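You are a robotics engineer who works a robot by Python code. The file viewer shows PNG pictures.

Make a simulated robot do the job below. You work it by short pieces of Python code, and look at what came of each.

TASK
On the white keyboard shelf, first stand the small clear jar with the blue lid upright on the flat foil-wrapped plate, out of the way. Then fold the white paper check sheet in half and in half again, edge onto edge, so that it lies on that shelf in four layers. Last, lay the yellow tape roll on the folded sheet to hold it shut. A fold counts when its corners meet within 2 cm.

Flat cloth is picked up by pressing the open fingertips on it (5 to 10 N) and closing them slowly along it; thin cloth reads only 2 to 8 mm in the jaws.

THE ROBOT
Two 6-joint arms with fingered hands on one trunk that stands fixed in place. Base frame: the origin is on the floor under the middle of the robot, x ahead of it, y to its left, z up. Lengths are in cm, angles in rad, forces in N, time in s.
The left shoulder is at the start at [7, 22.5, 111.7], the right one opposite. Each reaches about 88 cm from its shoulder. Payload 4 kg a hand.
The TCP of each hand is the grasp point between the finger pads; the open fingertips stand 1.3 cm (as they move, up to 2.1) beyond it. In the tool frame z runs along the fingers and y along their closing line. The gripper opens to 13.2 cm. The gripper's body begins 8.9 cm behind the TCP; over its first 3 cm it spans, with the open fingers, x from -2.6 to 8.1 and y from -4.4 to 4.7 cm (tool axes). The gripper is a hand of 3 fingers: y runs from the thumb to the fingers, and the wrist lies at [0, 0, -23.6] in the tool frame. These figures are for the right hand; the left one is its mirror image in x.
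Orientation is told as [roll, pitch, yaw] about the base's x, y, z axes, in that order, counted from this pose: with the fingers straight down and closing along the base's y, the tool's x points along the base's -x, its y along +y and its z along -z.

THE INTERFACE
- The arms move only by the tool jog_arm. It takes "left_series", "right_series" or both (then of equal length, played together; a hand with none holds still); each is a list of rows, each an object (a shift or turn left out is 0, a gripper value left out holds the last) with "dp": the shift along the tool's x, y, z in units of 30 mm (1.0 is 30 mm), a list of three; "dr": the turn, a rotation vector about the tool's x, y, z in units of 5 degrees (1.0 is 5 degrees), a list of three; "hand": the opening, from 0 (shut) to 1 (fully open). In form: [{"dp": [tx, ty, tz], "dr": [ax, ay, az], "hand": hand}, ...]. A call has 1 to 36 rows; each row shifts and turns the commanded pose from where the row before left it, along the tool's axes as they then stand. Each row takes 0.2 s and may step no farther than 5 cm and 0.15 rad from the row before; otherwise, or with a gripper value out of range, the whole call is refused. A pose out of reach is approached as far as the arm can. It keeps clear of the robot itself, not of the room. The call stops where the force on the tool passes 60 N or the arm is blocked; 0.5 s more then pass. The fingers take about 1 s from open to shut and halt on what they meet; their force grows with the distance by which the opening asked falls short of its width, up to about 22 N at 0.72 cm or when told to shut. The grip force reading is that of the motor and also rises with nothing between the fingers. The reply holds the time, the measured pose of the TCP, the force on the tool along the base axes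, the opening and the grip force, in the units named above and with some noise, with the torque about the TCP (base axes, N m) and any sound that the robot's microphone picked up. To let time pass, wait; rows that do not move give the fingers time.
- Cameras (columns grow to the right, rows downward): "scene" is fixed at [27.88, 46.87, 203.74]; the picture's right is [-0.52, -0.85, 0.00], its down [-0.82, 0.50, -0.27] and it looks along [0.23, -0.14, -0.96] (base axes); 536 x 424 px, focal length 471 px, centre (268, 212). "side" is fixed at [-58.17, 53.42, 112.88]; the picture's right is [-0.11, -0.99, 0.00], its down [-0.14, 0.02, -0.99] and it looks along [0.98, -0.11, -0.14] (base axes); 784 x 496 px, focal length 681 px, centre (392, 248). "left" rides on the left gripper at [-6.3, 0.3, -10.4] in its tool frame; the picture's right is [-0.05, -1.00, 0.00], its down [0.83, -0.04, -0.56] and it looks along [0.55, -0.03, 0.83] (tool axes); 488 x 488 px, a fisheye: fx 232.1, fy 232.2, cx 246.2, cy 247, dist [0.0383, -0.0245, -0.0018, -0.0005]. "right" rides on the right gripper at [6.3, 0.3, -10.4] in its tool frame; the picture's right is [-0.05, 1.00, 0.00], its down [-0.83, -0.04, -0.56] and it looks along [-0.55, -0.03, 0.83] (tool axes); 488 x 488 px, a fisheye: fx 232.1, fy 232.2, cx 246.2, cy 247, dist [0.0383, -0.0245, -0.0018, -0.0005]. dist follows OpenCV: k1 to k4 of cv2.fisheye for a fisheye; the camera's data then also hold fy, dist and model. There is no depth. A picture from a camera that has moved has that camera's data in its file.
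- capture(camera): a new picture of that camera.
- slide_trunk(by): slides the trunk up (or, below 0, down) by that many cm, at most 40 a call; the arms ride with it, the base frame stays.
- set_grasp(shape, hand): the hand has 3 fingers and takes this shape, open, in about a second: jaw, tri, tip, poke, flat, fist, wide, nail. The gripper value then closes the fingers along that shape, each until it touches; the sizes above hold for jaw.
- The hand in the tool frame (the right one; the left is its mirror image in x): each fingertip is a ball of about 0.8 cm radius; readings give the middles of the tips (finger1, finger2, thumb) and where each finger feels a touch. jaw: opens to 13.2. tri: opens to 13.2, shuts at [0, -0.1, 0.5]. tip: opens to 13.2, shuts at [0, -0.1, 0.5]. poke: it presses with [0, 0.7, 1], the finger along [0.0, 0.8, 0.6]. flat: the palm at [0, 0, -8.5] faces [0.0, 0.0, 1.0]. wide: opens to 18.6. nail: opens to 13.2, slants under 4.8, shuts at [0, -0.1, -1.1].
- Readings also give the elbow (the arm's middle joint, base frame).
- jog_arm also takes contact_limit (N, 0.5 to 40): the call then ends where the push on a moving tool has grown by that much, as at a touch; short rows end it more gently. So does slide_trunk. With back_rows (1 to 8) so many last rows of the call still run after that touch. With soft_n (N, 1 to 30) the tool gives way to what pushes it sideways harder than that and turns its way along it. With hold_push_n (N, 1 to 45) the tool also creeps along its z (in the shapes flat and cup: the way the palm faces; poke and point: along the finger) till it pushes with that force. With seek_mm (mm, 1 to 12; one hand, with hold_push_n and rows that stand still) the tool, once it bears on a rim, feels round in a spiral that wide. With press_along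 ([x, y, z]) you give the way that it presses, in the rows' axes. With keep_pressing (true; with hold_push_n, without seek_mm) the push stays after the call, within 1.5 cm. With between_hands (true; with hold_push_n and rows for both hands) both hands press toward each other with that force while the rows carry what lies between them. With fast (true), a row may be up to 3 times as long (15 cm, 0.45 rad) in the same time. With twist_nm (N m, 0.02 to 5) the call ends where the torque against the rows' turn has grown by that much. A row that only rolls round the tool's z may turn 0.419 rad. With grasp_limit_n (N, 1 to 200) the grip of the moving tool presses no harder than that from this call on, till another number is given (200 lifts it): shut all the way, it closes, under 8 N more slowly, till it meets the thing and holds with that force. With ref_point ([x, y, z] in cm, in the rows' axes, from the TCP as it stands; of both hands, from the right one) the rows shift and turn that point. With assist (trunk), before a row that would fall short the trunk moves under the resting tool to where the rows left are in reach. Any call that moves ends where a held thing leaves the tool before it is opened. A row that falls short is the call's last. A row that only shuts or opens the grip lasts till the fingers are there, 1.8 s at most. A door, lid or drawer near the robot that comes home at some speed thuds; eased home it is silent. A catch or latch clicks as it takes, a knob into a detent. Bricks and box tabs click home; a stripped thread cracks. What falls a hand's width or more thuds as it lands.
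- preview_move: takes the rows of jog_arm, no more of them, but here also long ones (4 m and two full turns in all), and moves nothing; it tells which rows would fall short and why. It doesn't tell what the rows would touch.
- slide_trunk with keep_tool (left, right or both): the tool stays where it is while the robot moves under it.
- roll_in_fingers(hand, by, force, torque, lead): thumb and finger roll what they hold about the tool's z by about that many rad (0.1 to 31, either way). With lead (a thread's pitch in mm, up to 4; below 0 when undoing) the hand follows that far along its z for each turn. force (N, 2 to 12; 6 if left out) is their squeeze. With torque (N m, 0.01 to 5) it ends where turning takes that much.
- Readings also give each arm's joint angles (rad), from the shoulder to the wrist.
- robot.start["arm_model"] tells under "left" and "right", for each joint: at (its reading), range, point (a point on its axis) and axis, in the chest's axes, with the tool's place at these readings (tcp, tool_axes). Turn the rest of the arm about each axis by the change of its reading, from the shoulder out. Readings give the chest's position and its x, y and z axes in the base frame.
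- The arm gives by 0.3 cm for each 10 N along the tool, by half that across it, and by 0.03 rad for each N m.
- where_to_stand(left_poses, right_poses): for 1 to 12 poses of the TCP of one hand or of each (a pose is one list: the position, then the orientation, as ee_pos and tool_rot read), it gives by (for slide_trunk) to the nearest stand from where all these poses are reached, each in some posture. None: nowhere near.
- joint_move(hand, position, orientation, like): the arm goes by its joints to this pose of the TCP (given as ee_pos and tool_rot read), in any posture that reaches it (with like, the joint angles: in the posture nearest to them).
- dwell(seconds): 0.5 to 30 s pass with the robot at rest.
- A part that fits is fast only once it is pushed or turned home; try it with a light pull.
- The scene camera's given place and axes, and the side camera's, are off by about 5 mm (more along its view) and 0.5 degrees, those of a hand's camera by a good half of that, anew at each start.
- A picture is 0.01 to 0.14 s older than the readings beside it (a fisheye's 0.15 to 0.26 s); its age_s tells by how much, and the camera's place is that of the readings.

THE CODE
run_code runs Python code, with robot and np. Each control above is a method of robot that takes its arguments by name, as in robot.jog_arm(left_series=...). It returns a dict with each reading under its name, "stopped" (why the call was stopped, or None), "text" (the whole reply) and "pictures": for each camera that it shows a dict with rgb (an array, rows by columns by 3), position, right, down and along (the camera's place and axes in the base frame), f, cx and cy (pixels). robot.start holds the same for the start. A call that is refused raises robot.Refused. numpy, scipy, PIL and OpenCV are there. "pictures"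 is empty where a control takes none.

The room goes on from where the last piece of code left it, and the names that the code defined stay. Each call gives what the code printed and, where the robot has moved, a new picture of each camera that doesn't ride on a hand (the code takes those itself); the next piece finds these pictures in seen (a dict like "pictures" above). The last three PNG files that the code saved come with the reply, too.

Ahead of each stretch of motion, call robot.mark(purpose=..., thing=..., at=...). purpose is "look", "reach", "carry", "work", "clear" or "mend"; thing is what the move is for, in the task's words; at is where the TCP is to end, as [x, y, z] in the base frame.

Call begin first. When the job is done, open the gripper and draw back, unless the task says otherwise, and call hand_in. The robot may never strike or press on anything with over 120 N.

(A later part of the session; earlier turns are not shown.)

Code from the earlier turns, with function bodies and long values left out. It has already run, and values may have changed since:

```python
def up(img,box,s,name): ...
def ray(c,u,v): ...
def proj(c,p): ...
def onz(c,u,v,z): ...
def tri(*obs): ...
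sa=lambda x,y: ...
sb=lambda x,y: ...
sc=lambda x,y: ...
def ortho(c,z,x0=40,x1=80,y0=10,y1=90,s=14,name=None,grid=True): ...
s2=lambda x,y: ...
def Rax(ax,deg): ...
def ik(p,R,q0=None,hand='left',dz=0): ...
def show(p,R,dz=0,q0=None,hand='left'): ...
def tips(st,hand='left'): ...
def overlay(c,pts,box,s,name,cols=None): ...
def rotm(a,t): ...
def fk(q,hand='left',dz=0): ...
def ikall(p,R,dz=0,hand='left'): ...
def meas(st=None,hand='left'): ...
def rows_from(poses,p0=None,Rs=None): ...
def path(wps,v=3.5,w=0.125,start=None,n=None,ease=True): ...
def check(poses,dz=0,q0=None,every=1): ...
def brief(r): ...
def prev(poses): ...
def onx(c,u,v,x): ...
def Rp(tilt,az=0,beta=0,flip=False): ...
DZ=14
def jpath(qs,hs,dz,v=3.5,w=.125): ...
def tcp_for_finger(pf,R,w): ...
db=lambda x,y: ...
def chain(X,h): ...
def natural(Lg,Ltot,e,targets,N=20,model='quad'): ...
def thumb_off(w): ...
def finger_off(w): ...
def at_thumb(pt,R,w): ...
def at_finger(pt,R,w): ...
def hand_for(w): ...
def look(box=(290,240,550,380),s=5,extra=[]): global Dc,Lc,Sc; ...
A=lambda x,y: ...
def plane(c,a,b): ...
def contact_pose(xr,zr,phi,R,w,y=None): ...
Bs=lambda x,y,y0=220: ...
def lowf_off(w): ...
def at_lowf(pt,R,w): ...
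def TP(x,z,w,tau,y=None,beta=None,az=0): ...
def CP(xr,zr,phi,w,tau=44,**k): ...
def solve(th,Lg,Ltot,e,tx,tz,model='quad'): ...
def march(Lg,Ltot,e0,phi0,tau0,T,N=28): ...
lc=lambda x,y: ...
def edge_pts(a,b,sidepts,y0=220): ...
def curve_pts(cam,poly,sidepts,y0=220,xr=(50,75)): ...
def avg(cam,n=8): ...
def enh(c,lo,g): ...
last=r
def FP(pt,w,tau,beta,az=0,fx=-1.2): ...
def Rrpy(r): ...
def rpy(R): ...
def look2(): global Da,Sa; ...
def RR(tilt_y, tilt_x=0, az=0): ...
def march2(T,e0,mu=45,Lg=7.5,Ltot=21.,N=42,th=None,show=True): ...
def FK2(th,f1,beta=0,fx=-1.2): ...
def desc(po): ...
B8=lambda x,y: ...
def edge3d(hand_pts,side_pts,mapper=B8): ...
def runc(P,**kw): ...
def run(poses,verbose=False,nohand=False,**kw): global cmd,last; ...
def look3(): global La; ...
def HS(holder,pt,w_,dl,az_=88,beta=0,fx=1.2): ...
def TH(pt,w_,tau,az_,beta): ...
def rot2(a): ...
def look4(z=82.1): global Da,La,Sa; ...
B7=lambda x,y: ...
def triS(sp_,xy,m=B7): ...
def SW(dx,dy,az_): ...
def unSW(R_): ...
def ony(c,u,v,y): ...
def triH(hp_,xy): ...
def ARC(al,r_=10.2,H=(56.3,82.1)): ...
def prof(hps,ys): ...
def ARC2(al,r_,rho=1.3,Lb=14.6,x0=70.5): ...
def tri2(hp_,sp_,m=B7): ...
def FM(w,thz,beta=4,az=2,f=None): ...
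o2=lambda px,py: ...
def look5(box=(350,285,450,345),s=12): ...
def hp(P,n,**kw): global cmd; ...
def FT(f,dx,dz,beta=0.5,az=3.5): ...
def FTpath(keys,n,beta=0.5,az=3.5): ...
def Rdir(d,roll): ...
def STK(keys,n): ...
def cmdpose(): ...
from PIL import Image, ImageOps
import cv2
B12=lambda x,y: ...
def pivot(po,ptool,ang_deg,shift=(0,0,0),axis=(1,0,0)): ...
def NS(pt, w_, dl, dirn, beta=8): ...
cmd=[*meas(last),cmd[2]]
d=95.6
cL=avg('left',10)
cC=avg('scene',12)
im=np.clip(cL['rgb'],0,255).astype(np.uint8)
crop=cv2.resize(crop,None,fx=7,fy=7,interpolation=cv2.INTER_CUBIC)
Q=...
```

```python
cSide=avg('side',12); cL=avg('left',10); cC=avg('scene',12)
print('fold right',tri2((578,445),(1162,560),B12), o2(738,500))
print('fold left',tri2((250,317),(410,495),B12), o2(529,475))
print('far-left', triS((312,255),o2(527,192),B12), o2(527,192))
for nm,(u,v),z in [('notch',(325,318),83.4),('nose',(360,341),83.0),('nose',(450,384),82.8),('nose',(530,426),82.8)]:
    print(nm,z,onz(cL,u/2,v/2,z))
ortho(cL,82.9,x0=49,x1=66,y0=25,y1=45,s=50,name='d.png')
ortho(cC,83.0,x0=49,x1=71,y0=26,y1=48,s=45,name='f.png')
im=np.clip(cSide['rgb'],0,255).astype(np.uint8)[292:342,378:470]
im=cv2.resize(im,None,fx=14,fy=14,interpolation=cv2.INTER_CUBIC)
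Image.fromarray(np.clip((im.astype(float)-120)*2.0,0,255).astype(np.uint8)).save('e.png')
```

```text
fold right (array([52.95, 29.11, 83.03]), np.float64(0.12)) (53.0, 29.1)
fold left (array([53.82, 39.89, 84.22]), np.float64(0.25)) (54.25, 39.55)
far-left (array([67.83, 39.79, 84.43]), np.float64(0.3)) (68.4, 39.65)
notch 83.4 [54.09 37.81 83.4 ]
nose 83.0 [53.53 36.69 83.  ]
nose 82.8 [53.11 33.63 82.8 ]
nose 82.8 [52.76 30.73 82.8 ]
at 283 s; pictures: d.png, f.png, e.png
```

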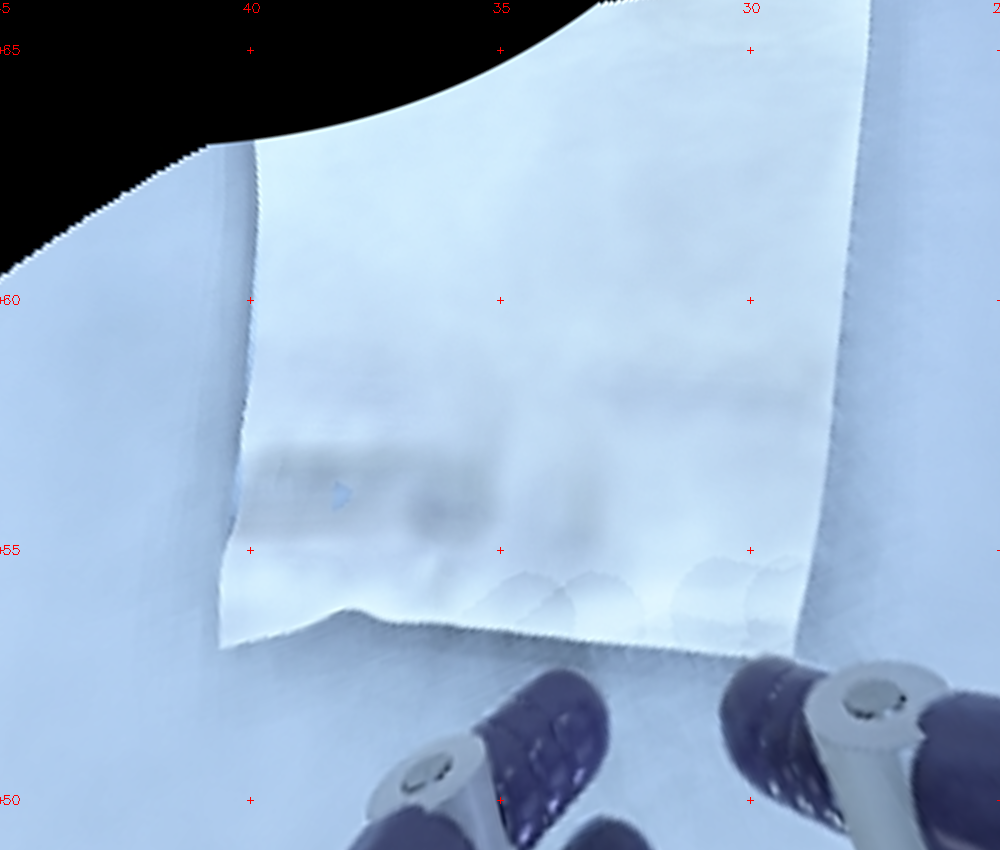

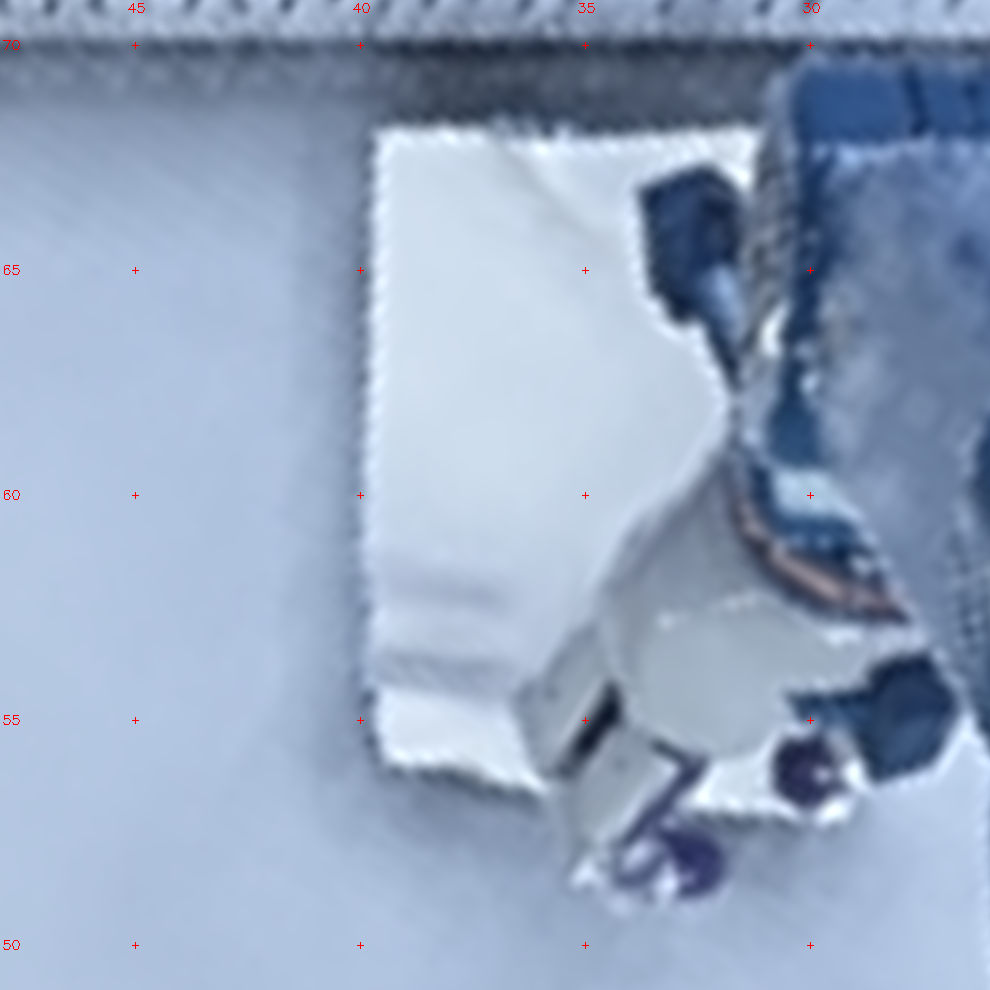

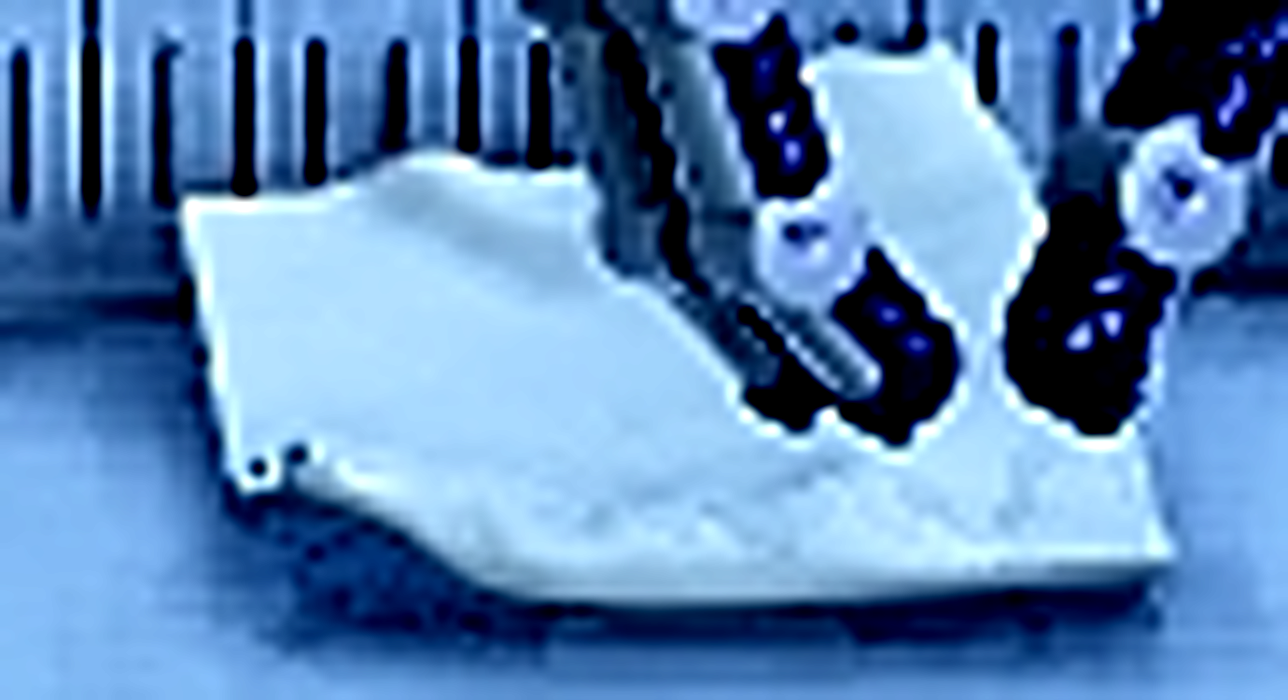

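```python
d=85.3
Q=[NS([53.85,30.3,85.0],1.5,0.03,86.3),NS([53.9,30.3,84.3],1.5,0.03,d),NS([53.9,30.3,83.75],1.5,0.03,d),NS([53.88,30.3,83.35],1.5,0.03,d),NS([53.85,30.3,83.05],1.5,0.03,d),NS([53.85,30.3,82.88],1.5,0.03,d)]
robot.mark(purpose="work", thing="white paper check sheet: crease the second fold", at=[float(v) for v in Q[-1][0]])
r=runc(Q,nohand=True)
print(tips(last)); print(last['left_fingertips'],last['left_moment'])
look5((365,285,465,350),s=12)
```

```text
t 284.6 stopped None pos [53.39, 31.93, 83.64] rot [0.09, 0.135, 0.292] F [0.0, 0.2, 6.4] w 1.51 grip 0.1 q [1.946, 0.213, 0.0, 1.447, -0.255, -0.634, 1.88]
[array([53.97, 33.84, 83.09]), array([51.66, 32.97, 83.45]), array([53.75, 30.36, 83.15])]
[[-1.17, 1.62, 0.54], [1.32, 1.45, 0.5], [0.04, -1.65, 0.35]] [0.0, -0.08, 0.02]
at 285 s; pictures: scene, side, c.png, a.png, b.png
```

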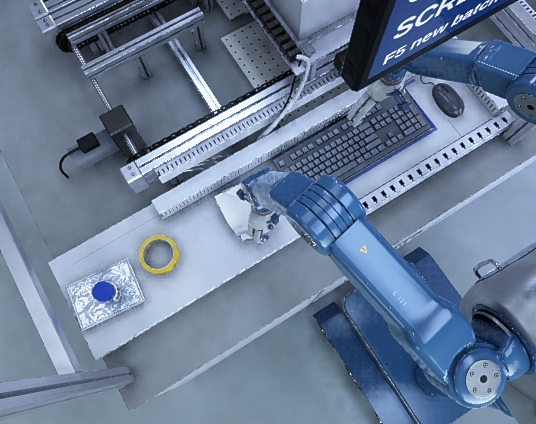

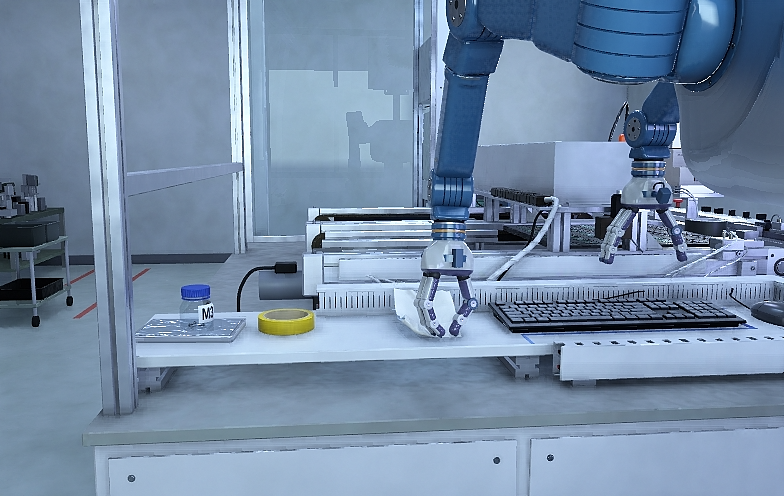

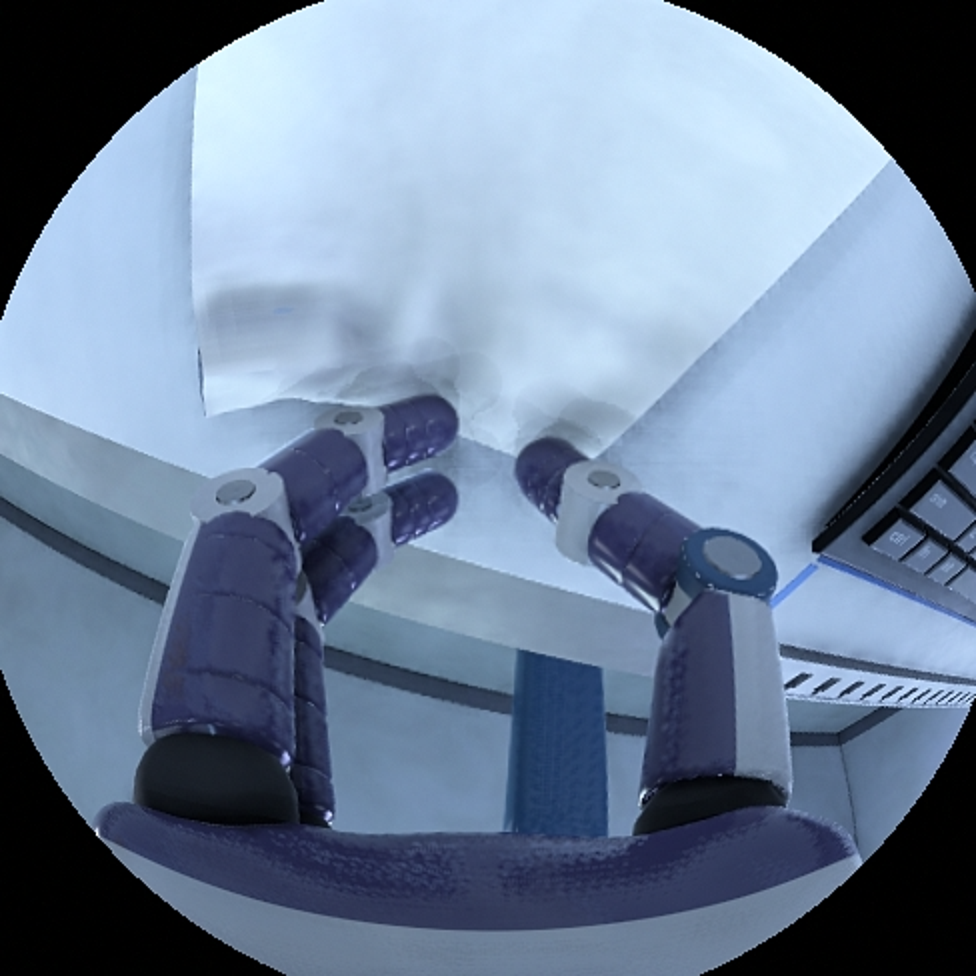

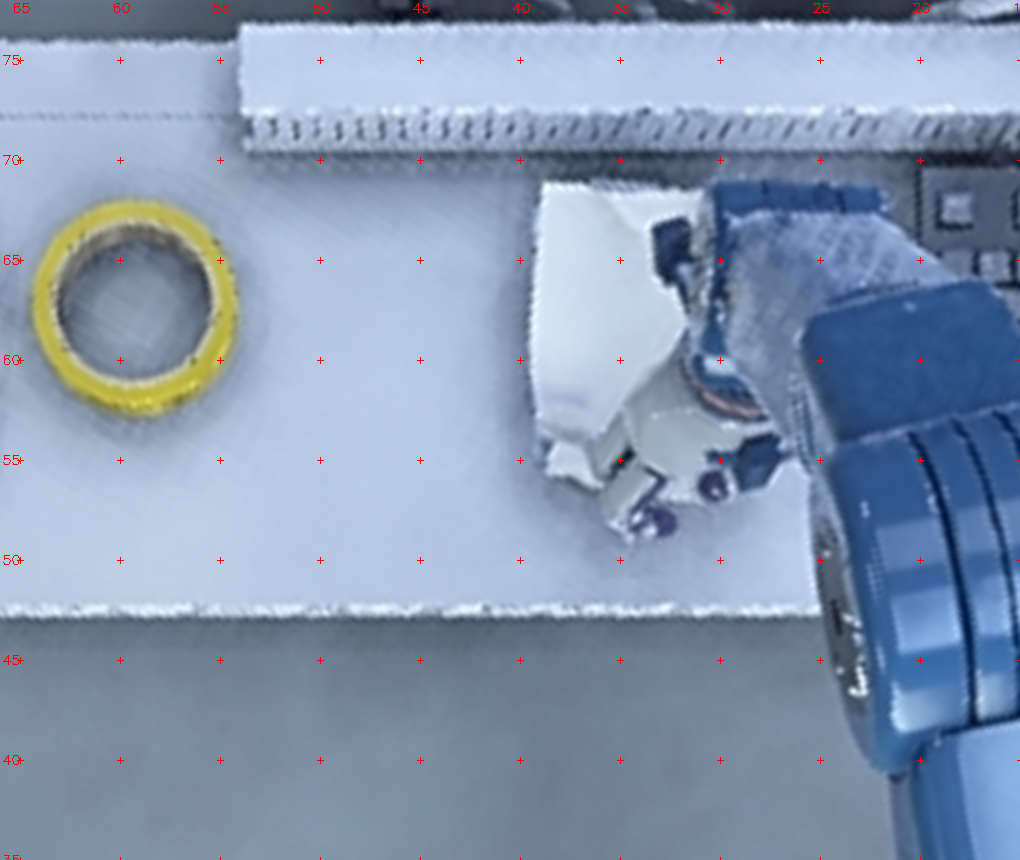

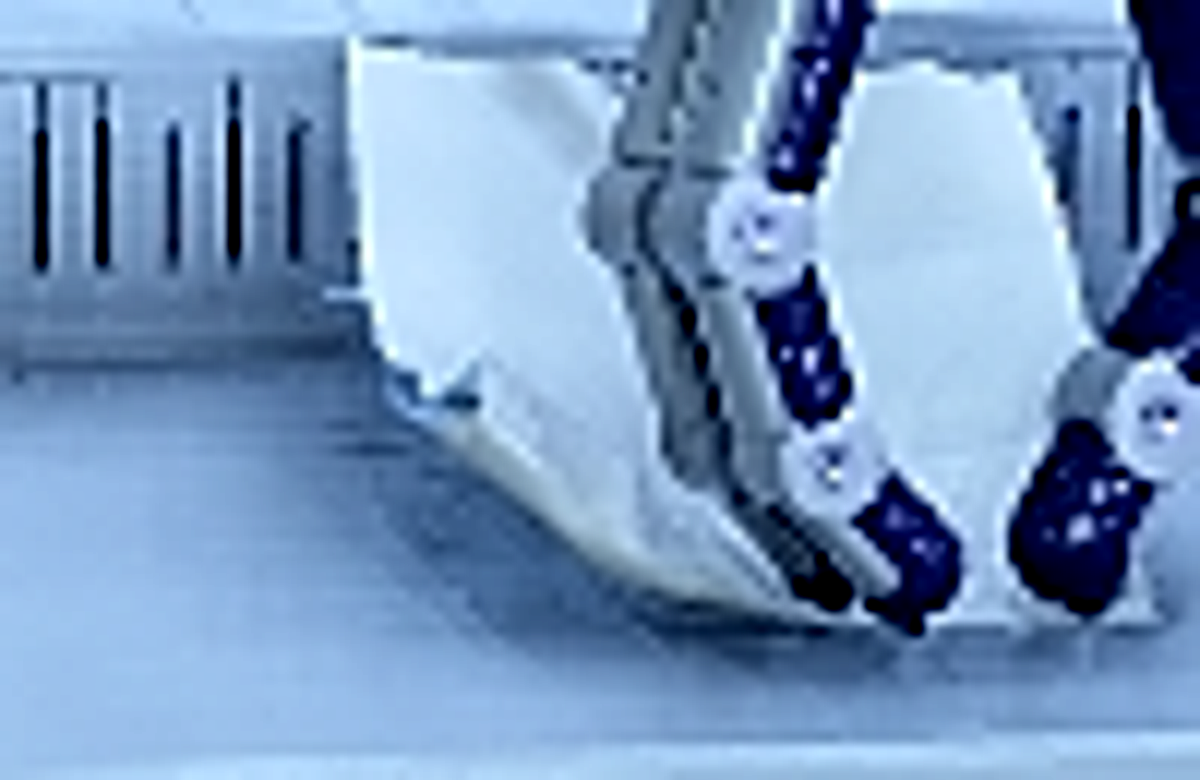

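```python
cSide=avg('side',12); cL=avg('left',10)
for nm,(u,v),z in [('nose',(465,436),82.3),('nose',(512,457),82.3),('edge',(597,460),82.3),('edge',(640,418),82.5)]:
    print(nm,z,onz(cL,u/2,v/2,z))
print('fold left',tri2((206,415),(470,385),B12), o2(548,472))
print('far-left', triS((348,38),o2(540,182),B12))
print('base far-left', triS((322,293),(68.3,39.8),B12))
ortho(cL,82.3,x0=49,x1=66,y0=25,y1=45,s=50,name='d.png')
```

```text
nose 82.3 [53.24 32.64 82.3 ]
nose 82.3 [53.07 31.16 82.3 ]
edge 82.3 [53.95 28.87 82.3 ]
edge 82.5 [55.79 28.53 82.5 ]
fold left (array([53.97, 38.69, 85.6 ]), np.float64(0.12)) (54.4, 38.6)
far-left (array([67.09, 39.39, 88.06]), np.float64(0.38))
base far-left (array([67.94, 39.9 , 83.78]), np.float64(0.58))
at 285 s; pictures: d.png
```

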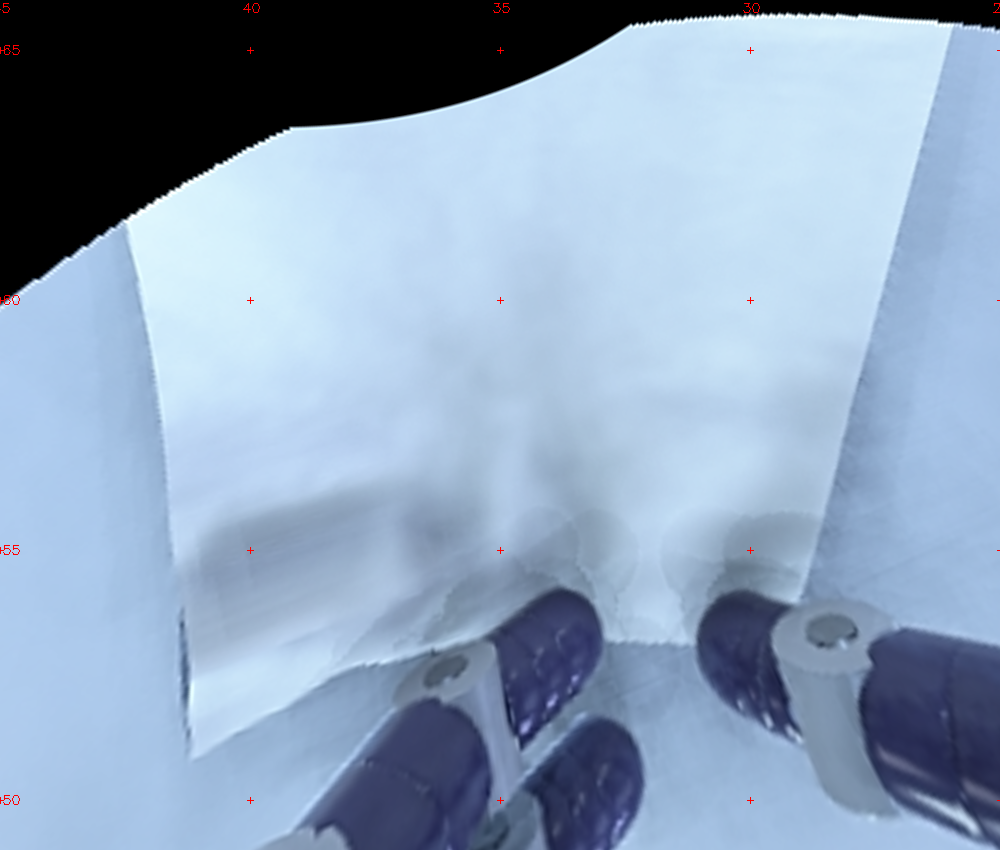

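```python
ws=np.linspace(1.5,7.3,11)[1:]
Q=[NS([53.85,30.3,82.88],1.5,0.05,85.2)]+[NS([53.85,30.3,82.88],w_,0.03+0.011*(w_+1.7),85.0) for w_ in ws]
Q[0]=(Q[0][0],Q[0][1],cmd[2])
for po in Q[::3]: print(desc(po))
r=hp(Q,7.5)
print(tips(last)); print(last['left_fingertips'],last['left_moment'])
look5((365,285,465,350),s=12)
```

```text
w 1.50 th [53.85 30.3  82.9 ] f1 [54.09 33.71 82.95] f2 [51.81 33.02 83.28] rpy [ 5.7  8.  17. ]
w 3.24 th [53.85 30.3  82.9 ] f1 [54.26 35.37 82.98] f2 [51.91 34.98 83.32] rpy [4.1 8.  9.4]
w 4.98 th [53.85 30.3  82.9 ] f1 [54.41 37.06 83.  ] f2 [52.05 36.83 83.34] rpy [3.2 8.  5.7]
w 6.72 th [53.85 30.3  82.9 ] f1 [54.57 38.77 83.02] f2 [52.19 38.63 83.36] rpy [2.7 8.  3.5]
t 287.7 stopped None pos [53.61, 34.92, 83.57] rot [0.039, 0.139, 0.052] F [0.1, -0.9, 5.9] w 7.39 grip 0.1 q [1.941, 0.295, 0.0, 1.419, -0.284, -0.641, 1.588]
[array([54.5 , 39.4 , 83.02]), array([52.19, 39.19, 83.45]), array([53.76, 30.2 , 82.99])]
[[-1.19, 4.41, 0.56], [1.17, 4.32, 0.45], [0.01, -4.74, 0.4]] [-0.27, -0.02, -0.01]
at 288 s; pictures: scene, side, c.png, a.png, b.png
```

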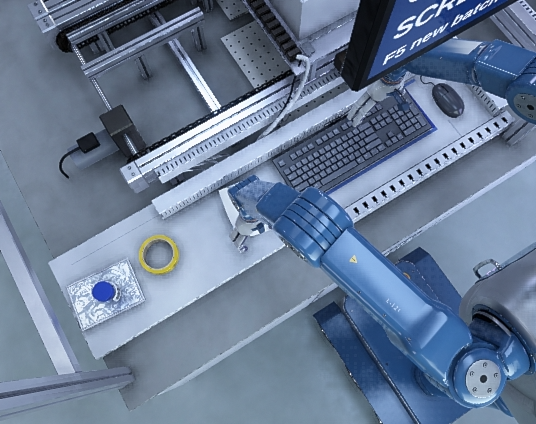

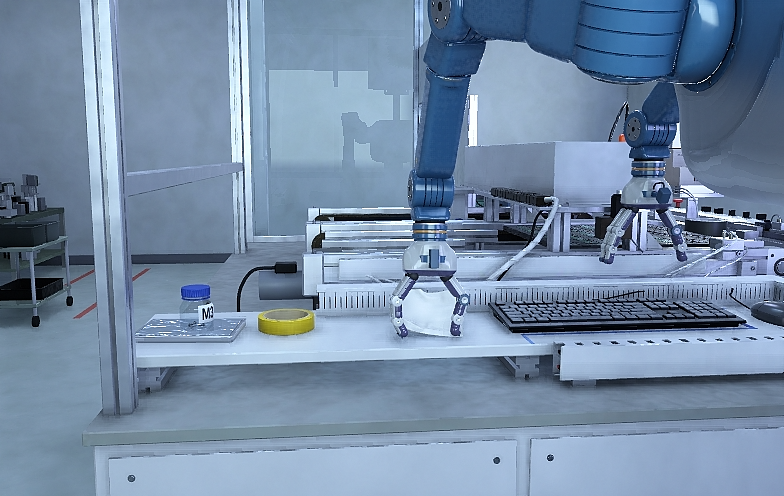

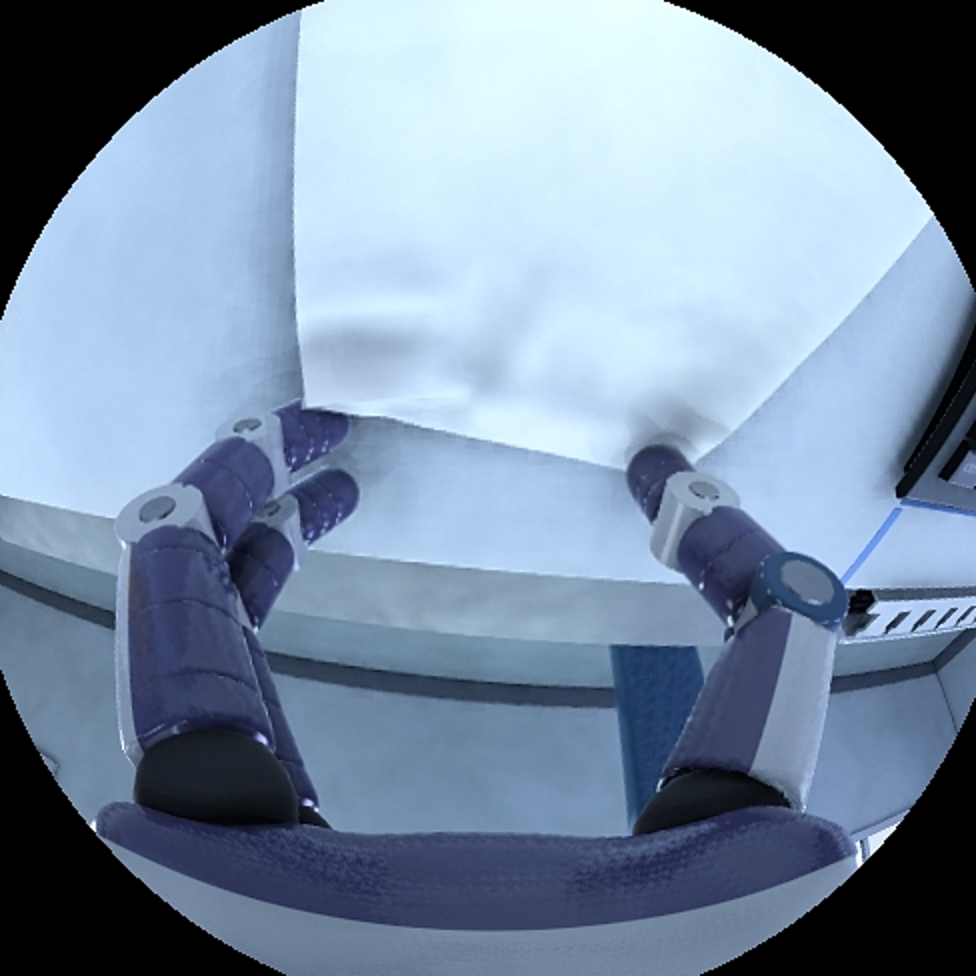

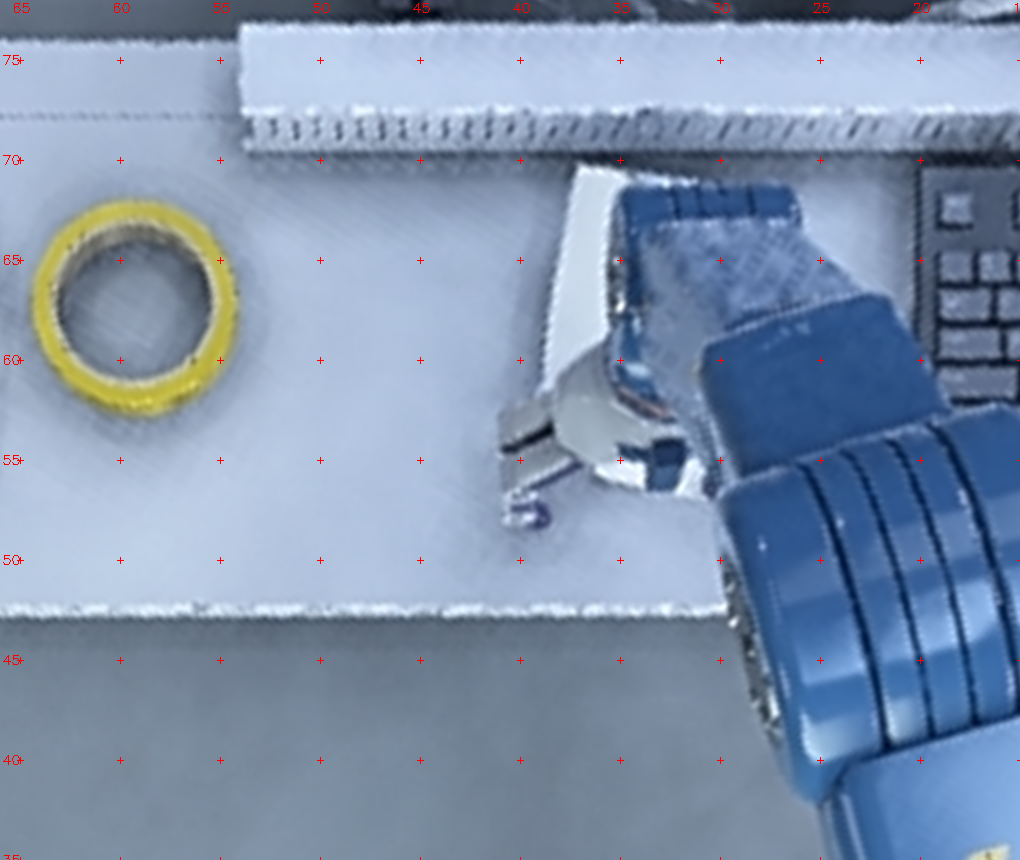

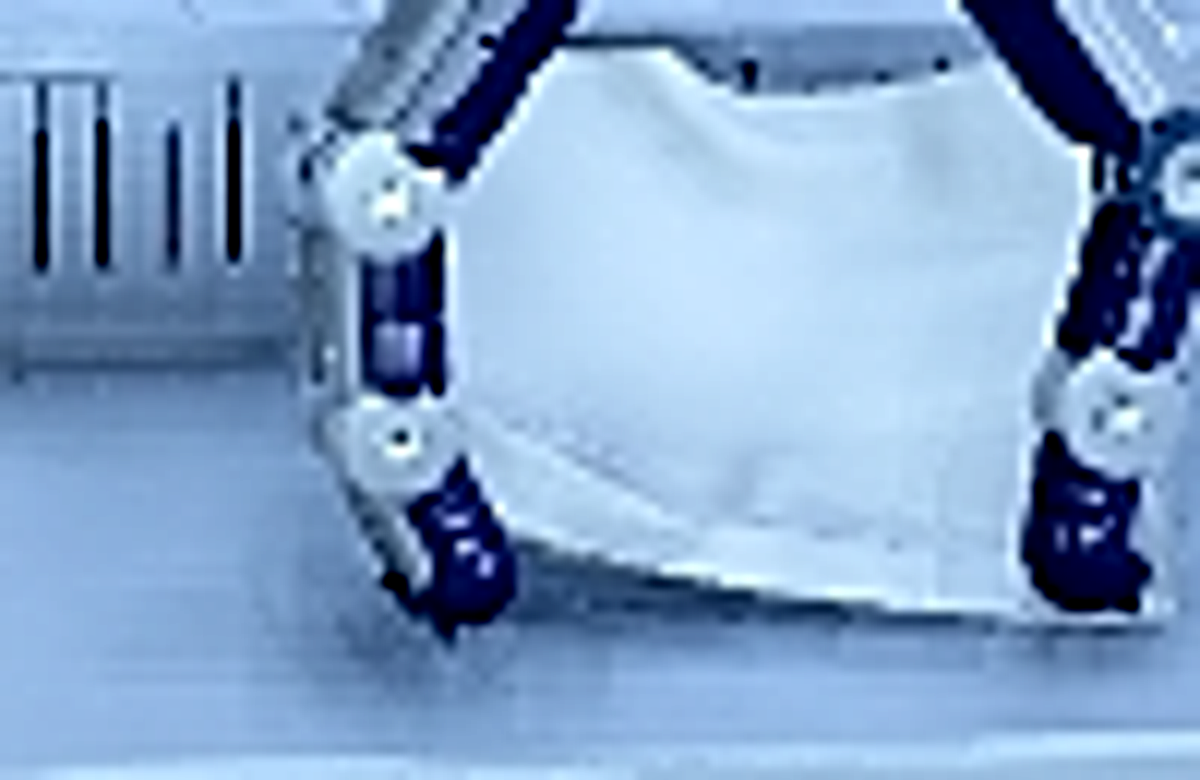

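```python
print(desc(cmd))
p0,R_0,h_0=cmd[0].copy(),cmd[1].copy(),cmd[2]
Wa=(p0+np.array([0,0,0.55]),R_0,h_0)
Wb=(p0+np.array([-1.0,0.15,1.3]),R_0,h_0)
Wc=(p0+np.array([-1.5,-0.2,3.2]),Rp(2,88,8),h_0)
Wd=(np.array([53.3,32.8,88.6]),Rp(2,48,13),5.0/13.2)
We=HS('th',np.array([55.0,30.6,87.6]),1.5,0.2,az_=-11,beta=22,fx=-1.2)
P=[Wa,Wb]+path([Wc,Wd,We],start=Wb,n=19)
for po in P[::2]: print(desc(po))
check(P,DZ,every=3)
print(prev(P))
```

```text
w 7.30 th [53.85 30.3  82.99] f1 [54.62 39.35 83.12] f2 [52.24 39.22 83.46] rpy [2.5 8.  3. ]
w 7.30 th [53.85 30.3  83.54] f1 [54.62 39.35 83.67] f2 [52.24 39.22 84.01] rpy [2.5 8.  3. ]
w 7.30 th [52.39 30.27 85.37] f1 [53.49 39.29 85.46] f2 [51.11 39.25 85.79] rpy [2.3 8.  0.8]
w 7.13 th [51.43 29.81 86.95] f1 [54.12 38.3  87.01] f2 [51.79 38.7  87.39] rpy [ 2.3  9.  -9.7]
w 6.43 th [50.96 29.85 87.66] f1 [55.1  36.95 87.69] f2 [52.91 37.82 88.13] rpy [  2.5  10.5 -21.7]
w 5.52 th [50.89 30.15 88.03] f1 [55.9  35.48 87.97] f2 [53.95 36.79 88.47] rpy [  2.3  12.  -33.7]
w 4.75 th [51.04 30.4  88.05] f1 [56.49 34.05 88.03] f2 [54.85 35.72 88.58] rpy [  3.1  13.2 -45.4]
w 4.04 th [51.47 30.61 87.92] f1 [56.96 32.69 88.13] f2 [55.67 34.63 88.71] rpy [  6.1  14.1 -56.5]
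w 3.33 th [52.19 30.76 87.83] f1 [57.31 31.43 88.15] f2 [56.43 33.57 88.8 ] rpy [  8.8  15.6 -67.5]
w 2.62 th [53.15 30.8  87.75] f1 [57.59 30.31 88.09] f2 [57.14 32.55 88.82] rpy [ 11.2  17.6 -78.5]
w 1.90 th [54.3  30.71 87.67] f1 [57.83 29.36 87.94] f2 [57.82 31.61 88.76] rpy [ 13.2  19.9 -89.6]
w 1.50 th [54.99 30.59 87.62] f1 [57.97 28.92 87.82] f2 [58.19 31.14 88.69] rpy [ 14.1  21.4 -95.7]
0 [53.7  34.85 84.12] q [ 1.97  0.3   1.45 -0.31 -0.63  1.61] dq 0.03 e 0.00 elb [ 40.  32. 134.] wr [ 57.  34. 108.]
3 [52.2  34.53 86.97] q [ 2.08  0.32  1.57 -0.4  -0.62  1.57] dq 0.05 e 0.00 elb [ 38.  33. 137.] wr [ 56.  33. 110.]
6 [52.58 33.64 88.21] q [ 2.1   0.25  1.58 -0.43 -0.66  1.34] dq 0.08 e 0.00 elb [ 39.  30. 138.] wr [ 56.  31. 111.]
9 [53.24 32.88 88.6 ] q [ 2.09  0.18  1.58 -0.46 -0.66  1.11] dq 0.08 e 0.00 elb [ 39.  28. 138.] wr [ 57.  29. 112.]
12 [53.97 32.06 88.59] q [ 2.11  0.11  1.66 -0.65 -0.55  1.06] dq 0.07 e 0.00 elb [ 39.  26. 139.] wr [ 55.  26. 111.]
15 [54.91 31.25 88.55] q [ 2.13  0.04  1.75 -0.96 -0.42  1.13] dq 0.12 e 0.00 elb [ 39.  24. 140.] wr [ 53.  24. 111.]
18 [56.03 30.45 88.42] q [ 2.14  0.    1.83 -1.46 -0.34  1.37] dq 0.19 e 0.00 elb [ 39.  23. 140.] wr [ 51.  23. 110.]
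20 [56.48 30.16 88.34] q [ 2.13 -0.    1.86 -1.69 -0.34  1.5 ] dq 0.07 e 0.00 elb [ 39.  22. 140.] wr [ 50.  22. 110.]
every row is in reach
left fingertips at the last pose, as now bent (base frame): [[60.6, 28.5, 88.3], [60.8, 30.7, 89.1], [52.0, 31.2, 86.7]]
None
at 288 s; pictures: scene, side
```

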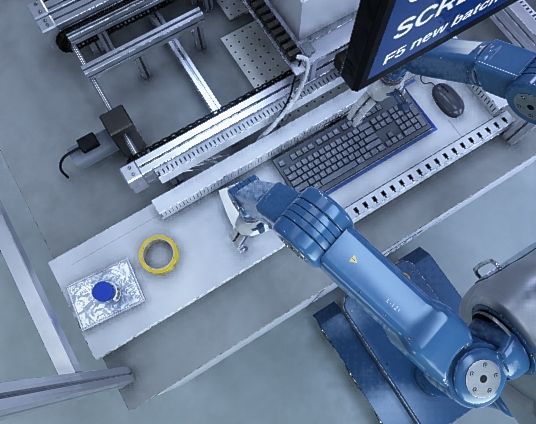

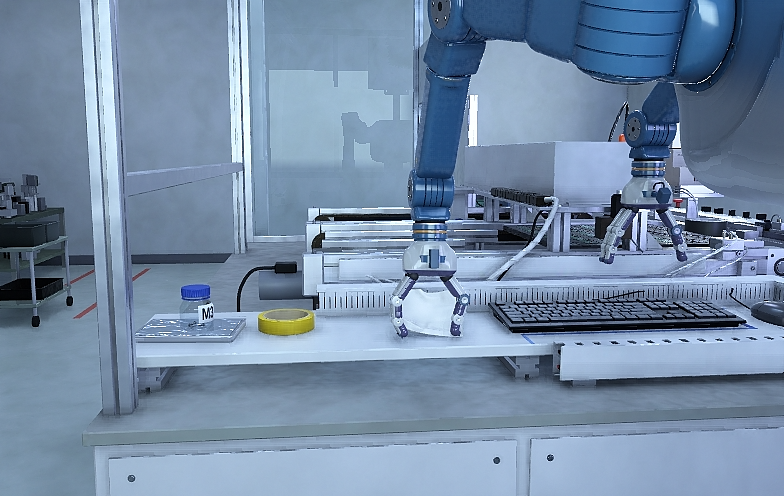

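```python
Wd=(np.array([53.6,32.8,88.6]),Rp(0,46,12),6.0/13.2)
We=(np.array([57.0,30.0,88.0]),Rp(-2,-11,22),4.2/13.2)
P=[Wa,Wb]+path([Wc,Wd,We],start=Wb,n=19)
print(desc(P[-1])); check(P,DZ,every=4)
robot.mark(purpose="reach", thing="white paper check sheet: spine of the flap, to press it shut", at=[float(v) for v in P[-1][0]])
r=runc(P,grasp_limit_n=8)
print(tips(last)); print(last['left_fingertips'],last['left_moment'])
look5((370,285,470,350),s=12)
B12=lambda x,y: (cSide, 370+x/12-0.5, 285+y/12-0.5)
```

```text
w 4.20 th [54.05 30.72 87.75] f1 [59.62 28.54 87.01] f2 [60.07 30.72 87.9 ] rpy [  -2.2   22.  -101.8]
0 [53.7  34.85 84.12] q [ 1.97  0.3   1.45 -0.31 -0.63  1.61] dq 0.03 e 0.00 elb [ 40.  32. 134.] wr [ 57.  34. 108.]
4 [52.28 34.21 87.48] q [ 2.09  0.3   1.58 -0.4  -0.64  1.48] dq 0.09 e 0.00 elb [ 38.  32. 138.] wr [ 56.  33. 111.]
8 [53.17 33.21 88.53] q [ 2.09  0.22  1.56 -0.42 -0.67  1.13] dq 0.09 e 0.00 elb [ 39.  30. 138.] wr [ 57.  30. 112.]
12 [54.29 32.12 88.59] q [ 2.08  0.12  1.56 -0.49 -0.66  0.86] dq 0.05 e 0.00 elb [ 39.  27. 138.] wr [ 57.  27. 111.]
16 [55.7  30.94 88.42] q [ 2.07  0.02  1.58 -0.63 -0.61  0.65] dq 0.05 e 0.00 elb [ 40.  23. 138.] wr [ 57.  23. 111.]
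20 [57. 30. 88.] q [ 2.06 -0.04  1.6  -0.77 -0.54  0.52] dq 0.02 e 0.00 elb [ 40.  21. 137.] wr [ 56.  21. 110.]
t 292.5 stopped None pos [56.84, 29.91, 87.85] rot [-0.044, 0.383, -1.781] F [-0.5, -0.4, 0.1] w 4.27 grip 0.0 q [2.044, -0.038, 0.0, 1.58, -0.752, -0.553, 0.503]
[array([59.48, 28.5 , 86.89]), array([60.06, 30.63, 87.75]), array([53.96, 30.68, 87.63])]
[[-1.13, 2.9, 0.45], [1.24, 3.02, 0.48], [0.06, -2.96, 0.39]] [0.03, 0.01, 0.0]
at 292 s; pictures: scene, side, c.png, a.png, b.png
```

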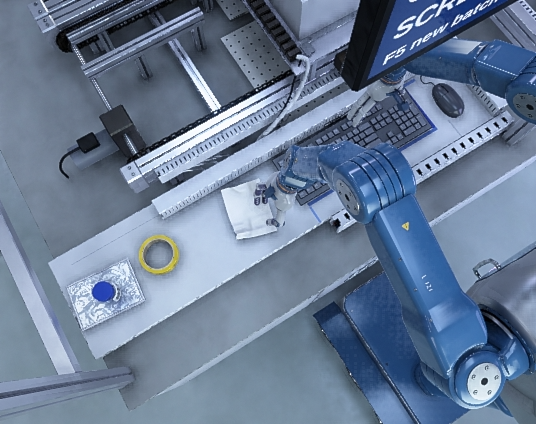

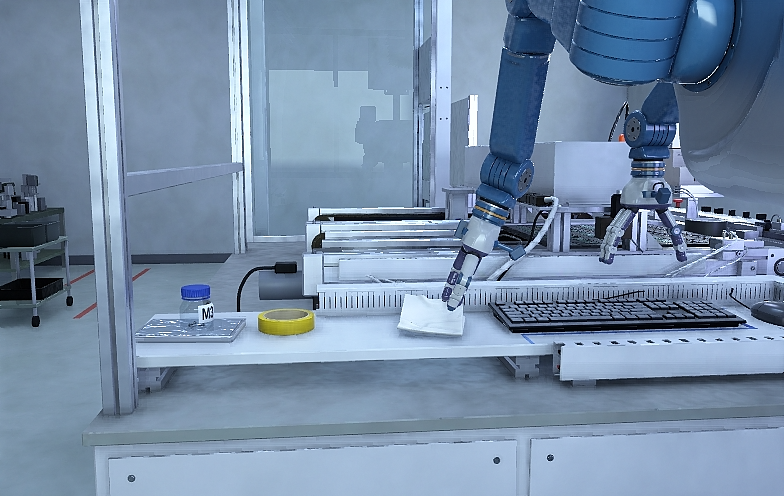

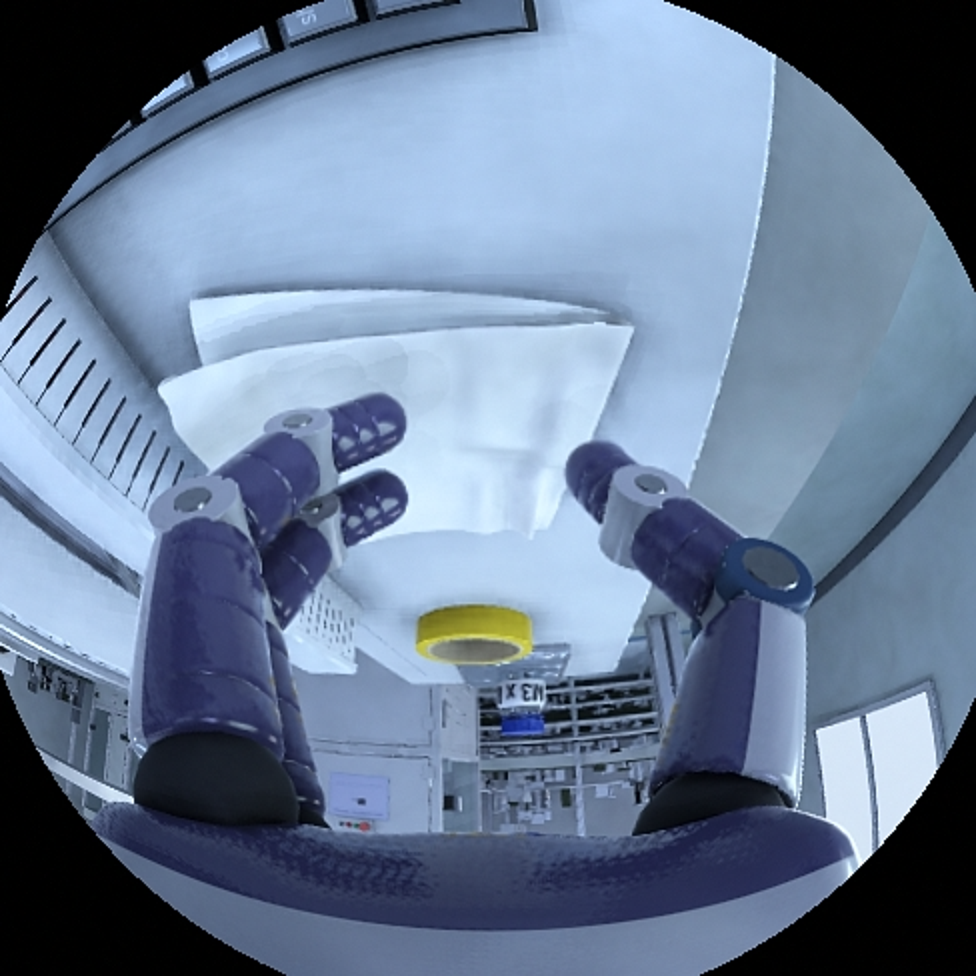

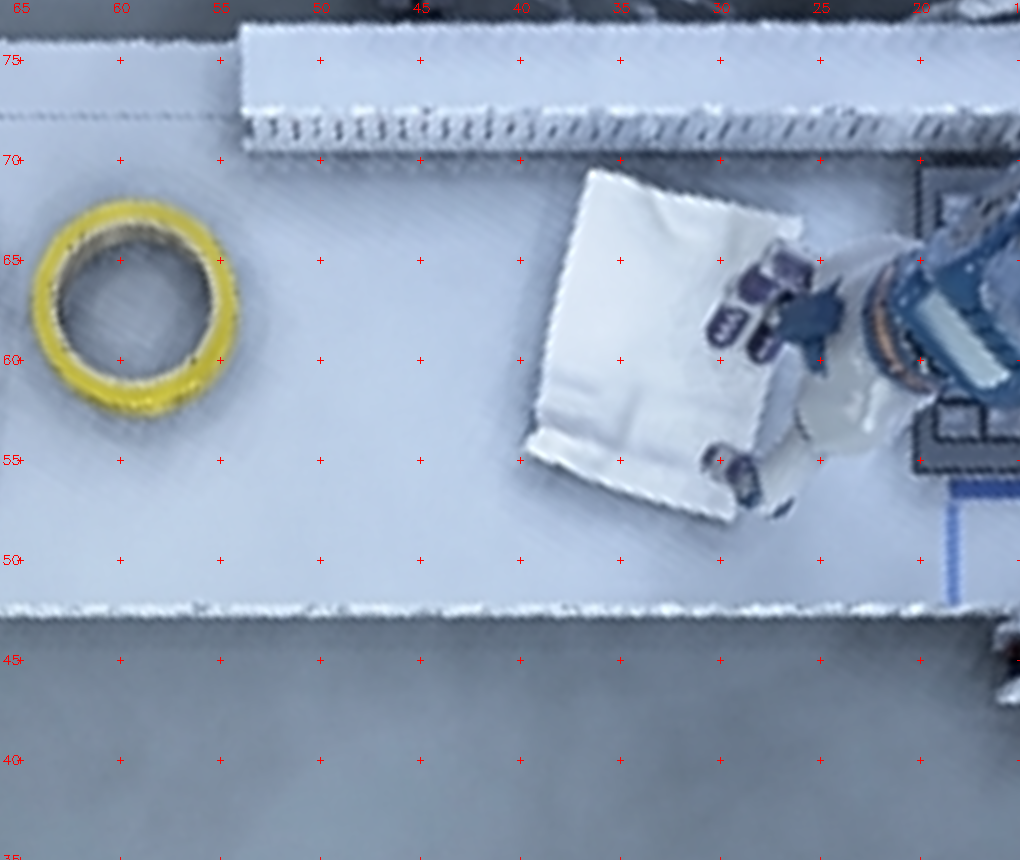

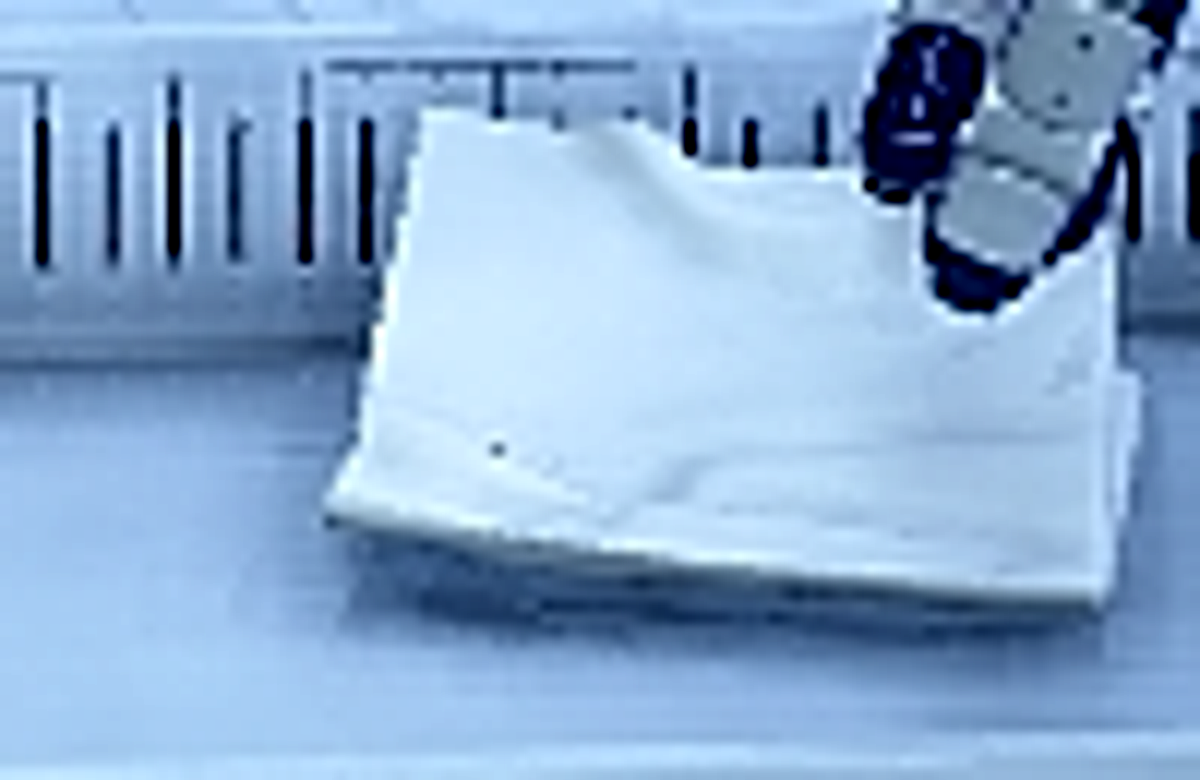

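```python
cSide=avg('side',12); cL=avg('left',10); cC=avg('scene',12)
print('fold right',tri2((634,326),(1100,595),B12), o2(735,521))
print('fold left',tri2((549,530),(325,510),B12), o2(524,452))
print('base far-right',tri2((189,300),(1138,373),B12), onz(cL,189/2,300/2,82.4))
print('flap far-left', triS((423,112),o2(590,169),B12), o2(590,169))
print('flap far-right', triH((157,388),o2(801,216)), o2(801,216))
ortho(cC,82.3,x0=49,x1=72,y0=22,y1=44,s=45,name='f.png')
im=np.clip(cL['rgb'],0,255).astype(np.uint8)
crop=im[130:290,65:335]
crop=cv2.resize(crop,None,fx=5,fy=5,interpolation=cv2.INTER_CUBIC)[::-1,::-1]
Image.fromarray(np.clip((crop.astype(float)-120)*2.0,0,255).astype(np.uint8)).save('e.png')
```

```text
fold right (array([52.12, 29.26, 82.84]), np.float64(0.07)) (51.95, 29.25)
fold left (array([55.55, 40.03, 83.85]), np.float64(0.43)) (55.4, 39.8)
base far-right (array([66.42, 25.39, 82.4 ]), np.float64(0.1)) [66.41 25.44 82.4 ]
flap far-left (array([68.21, 36.88, 86.59]), np.float64(0.17)) (69.55, 36.5)
flap far-right (array([66.52, 26.28, 85.81]), np.float64(0.42)) (67.2, 25.950000000000003)
at 292 s; pictures: f.png, e.png
```

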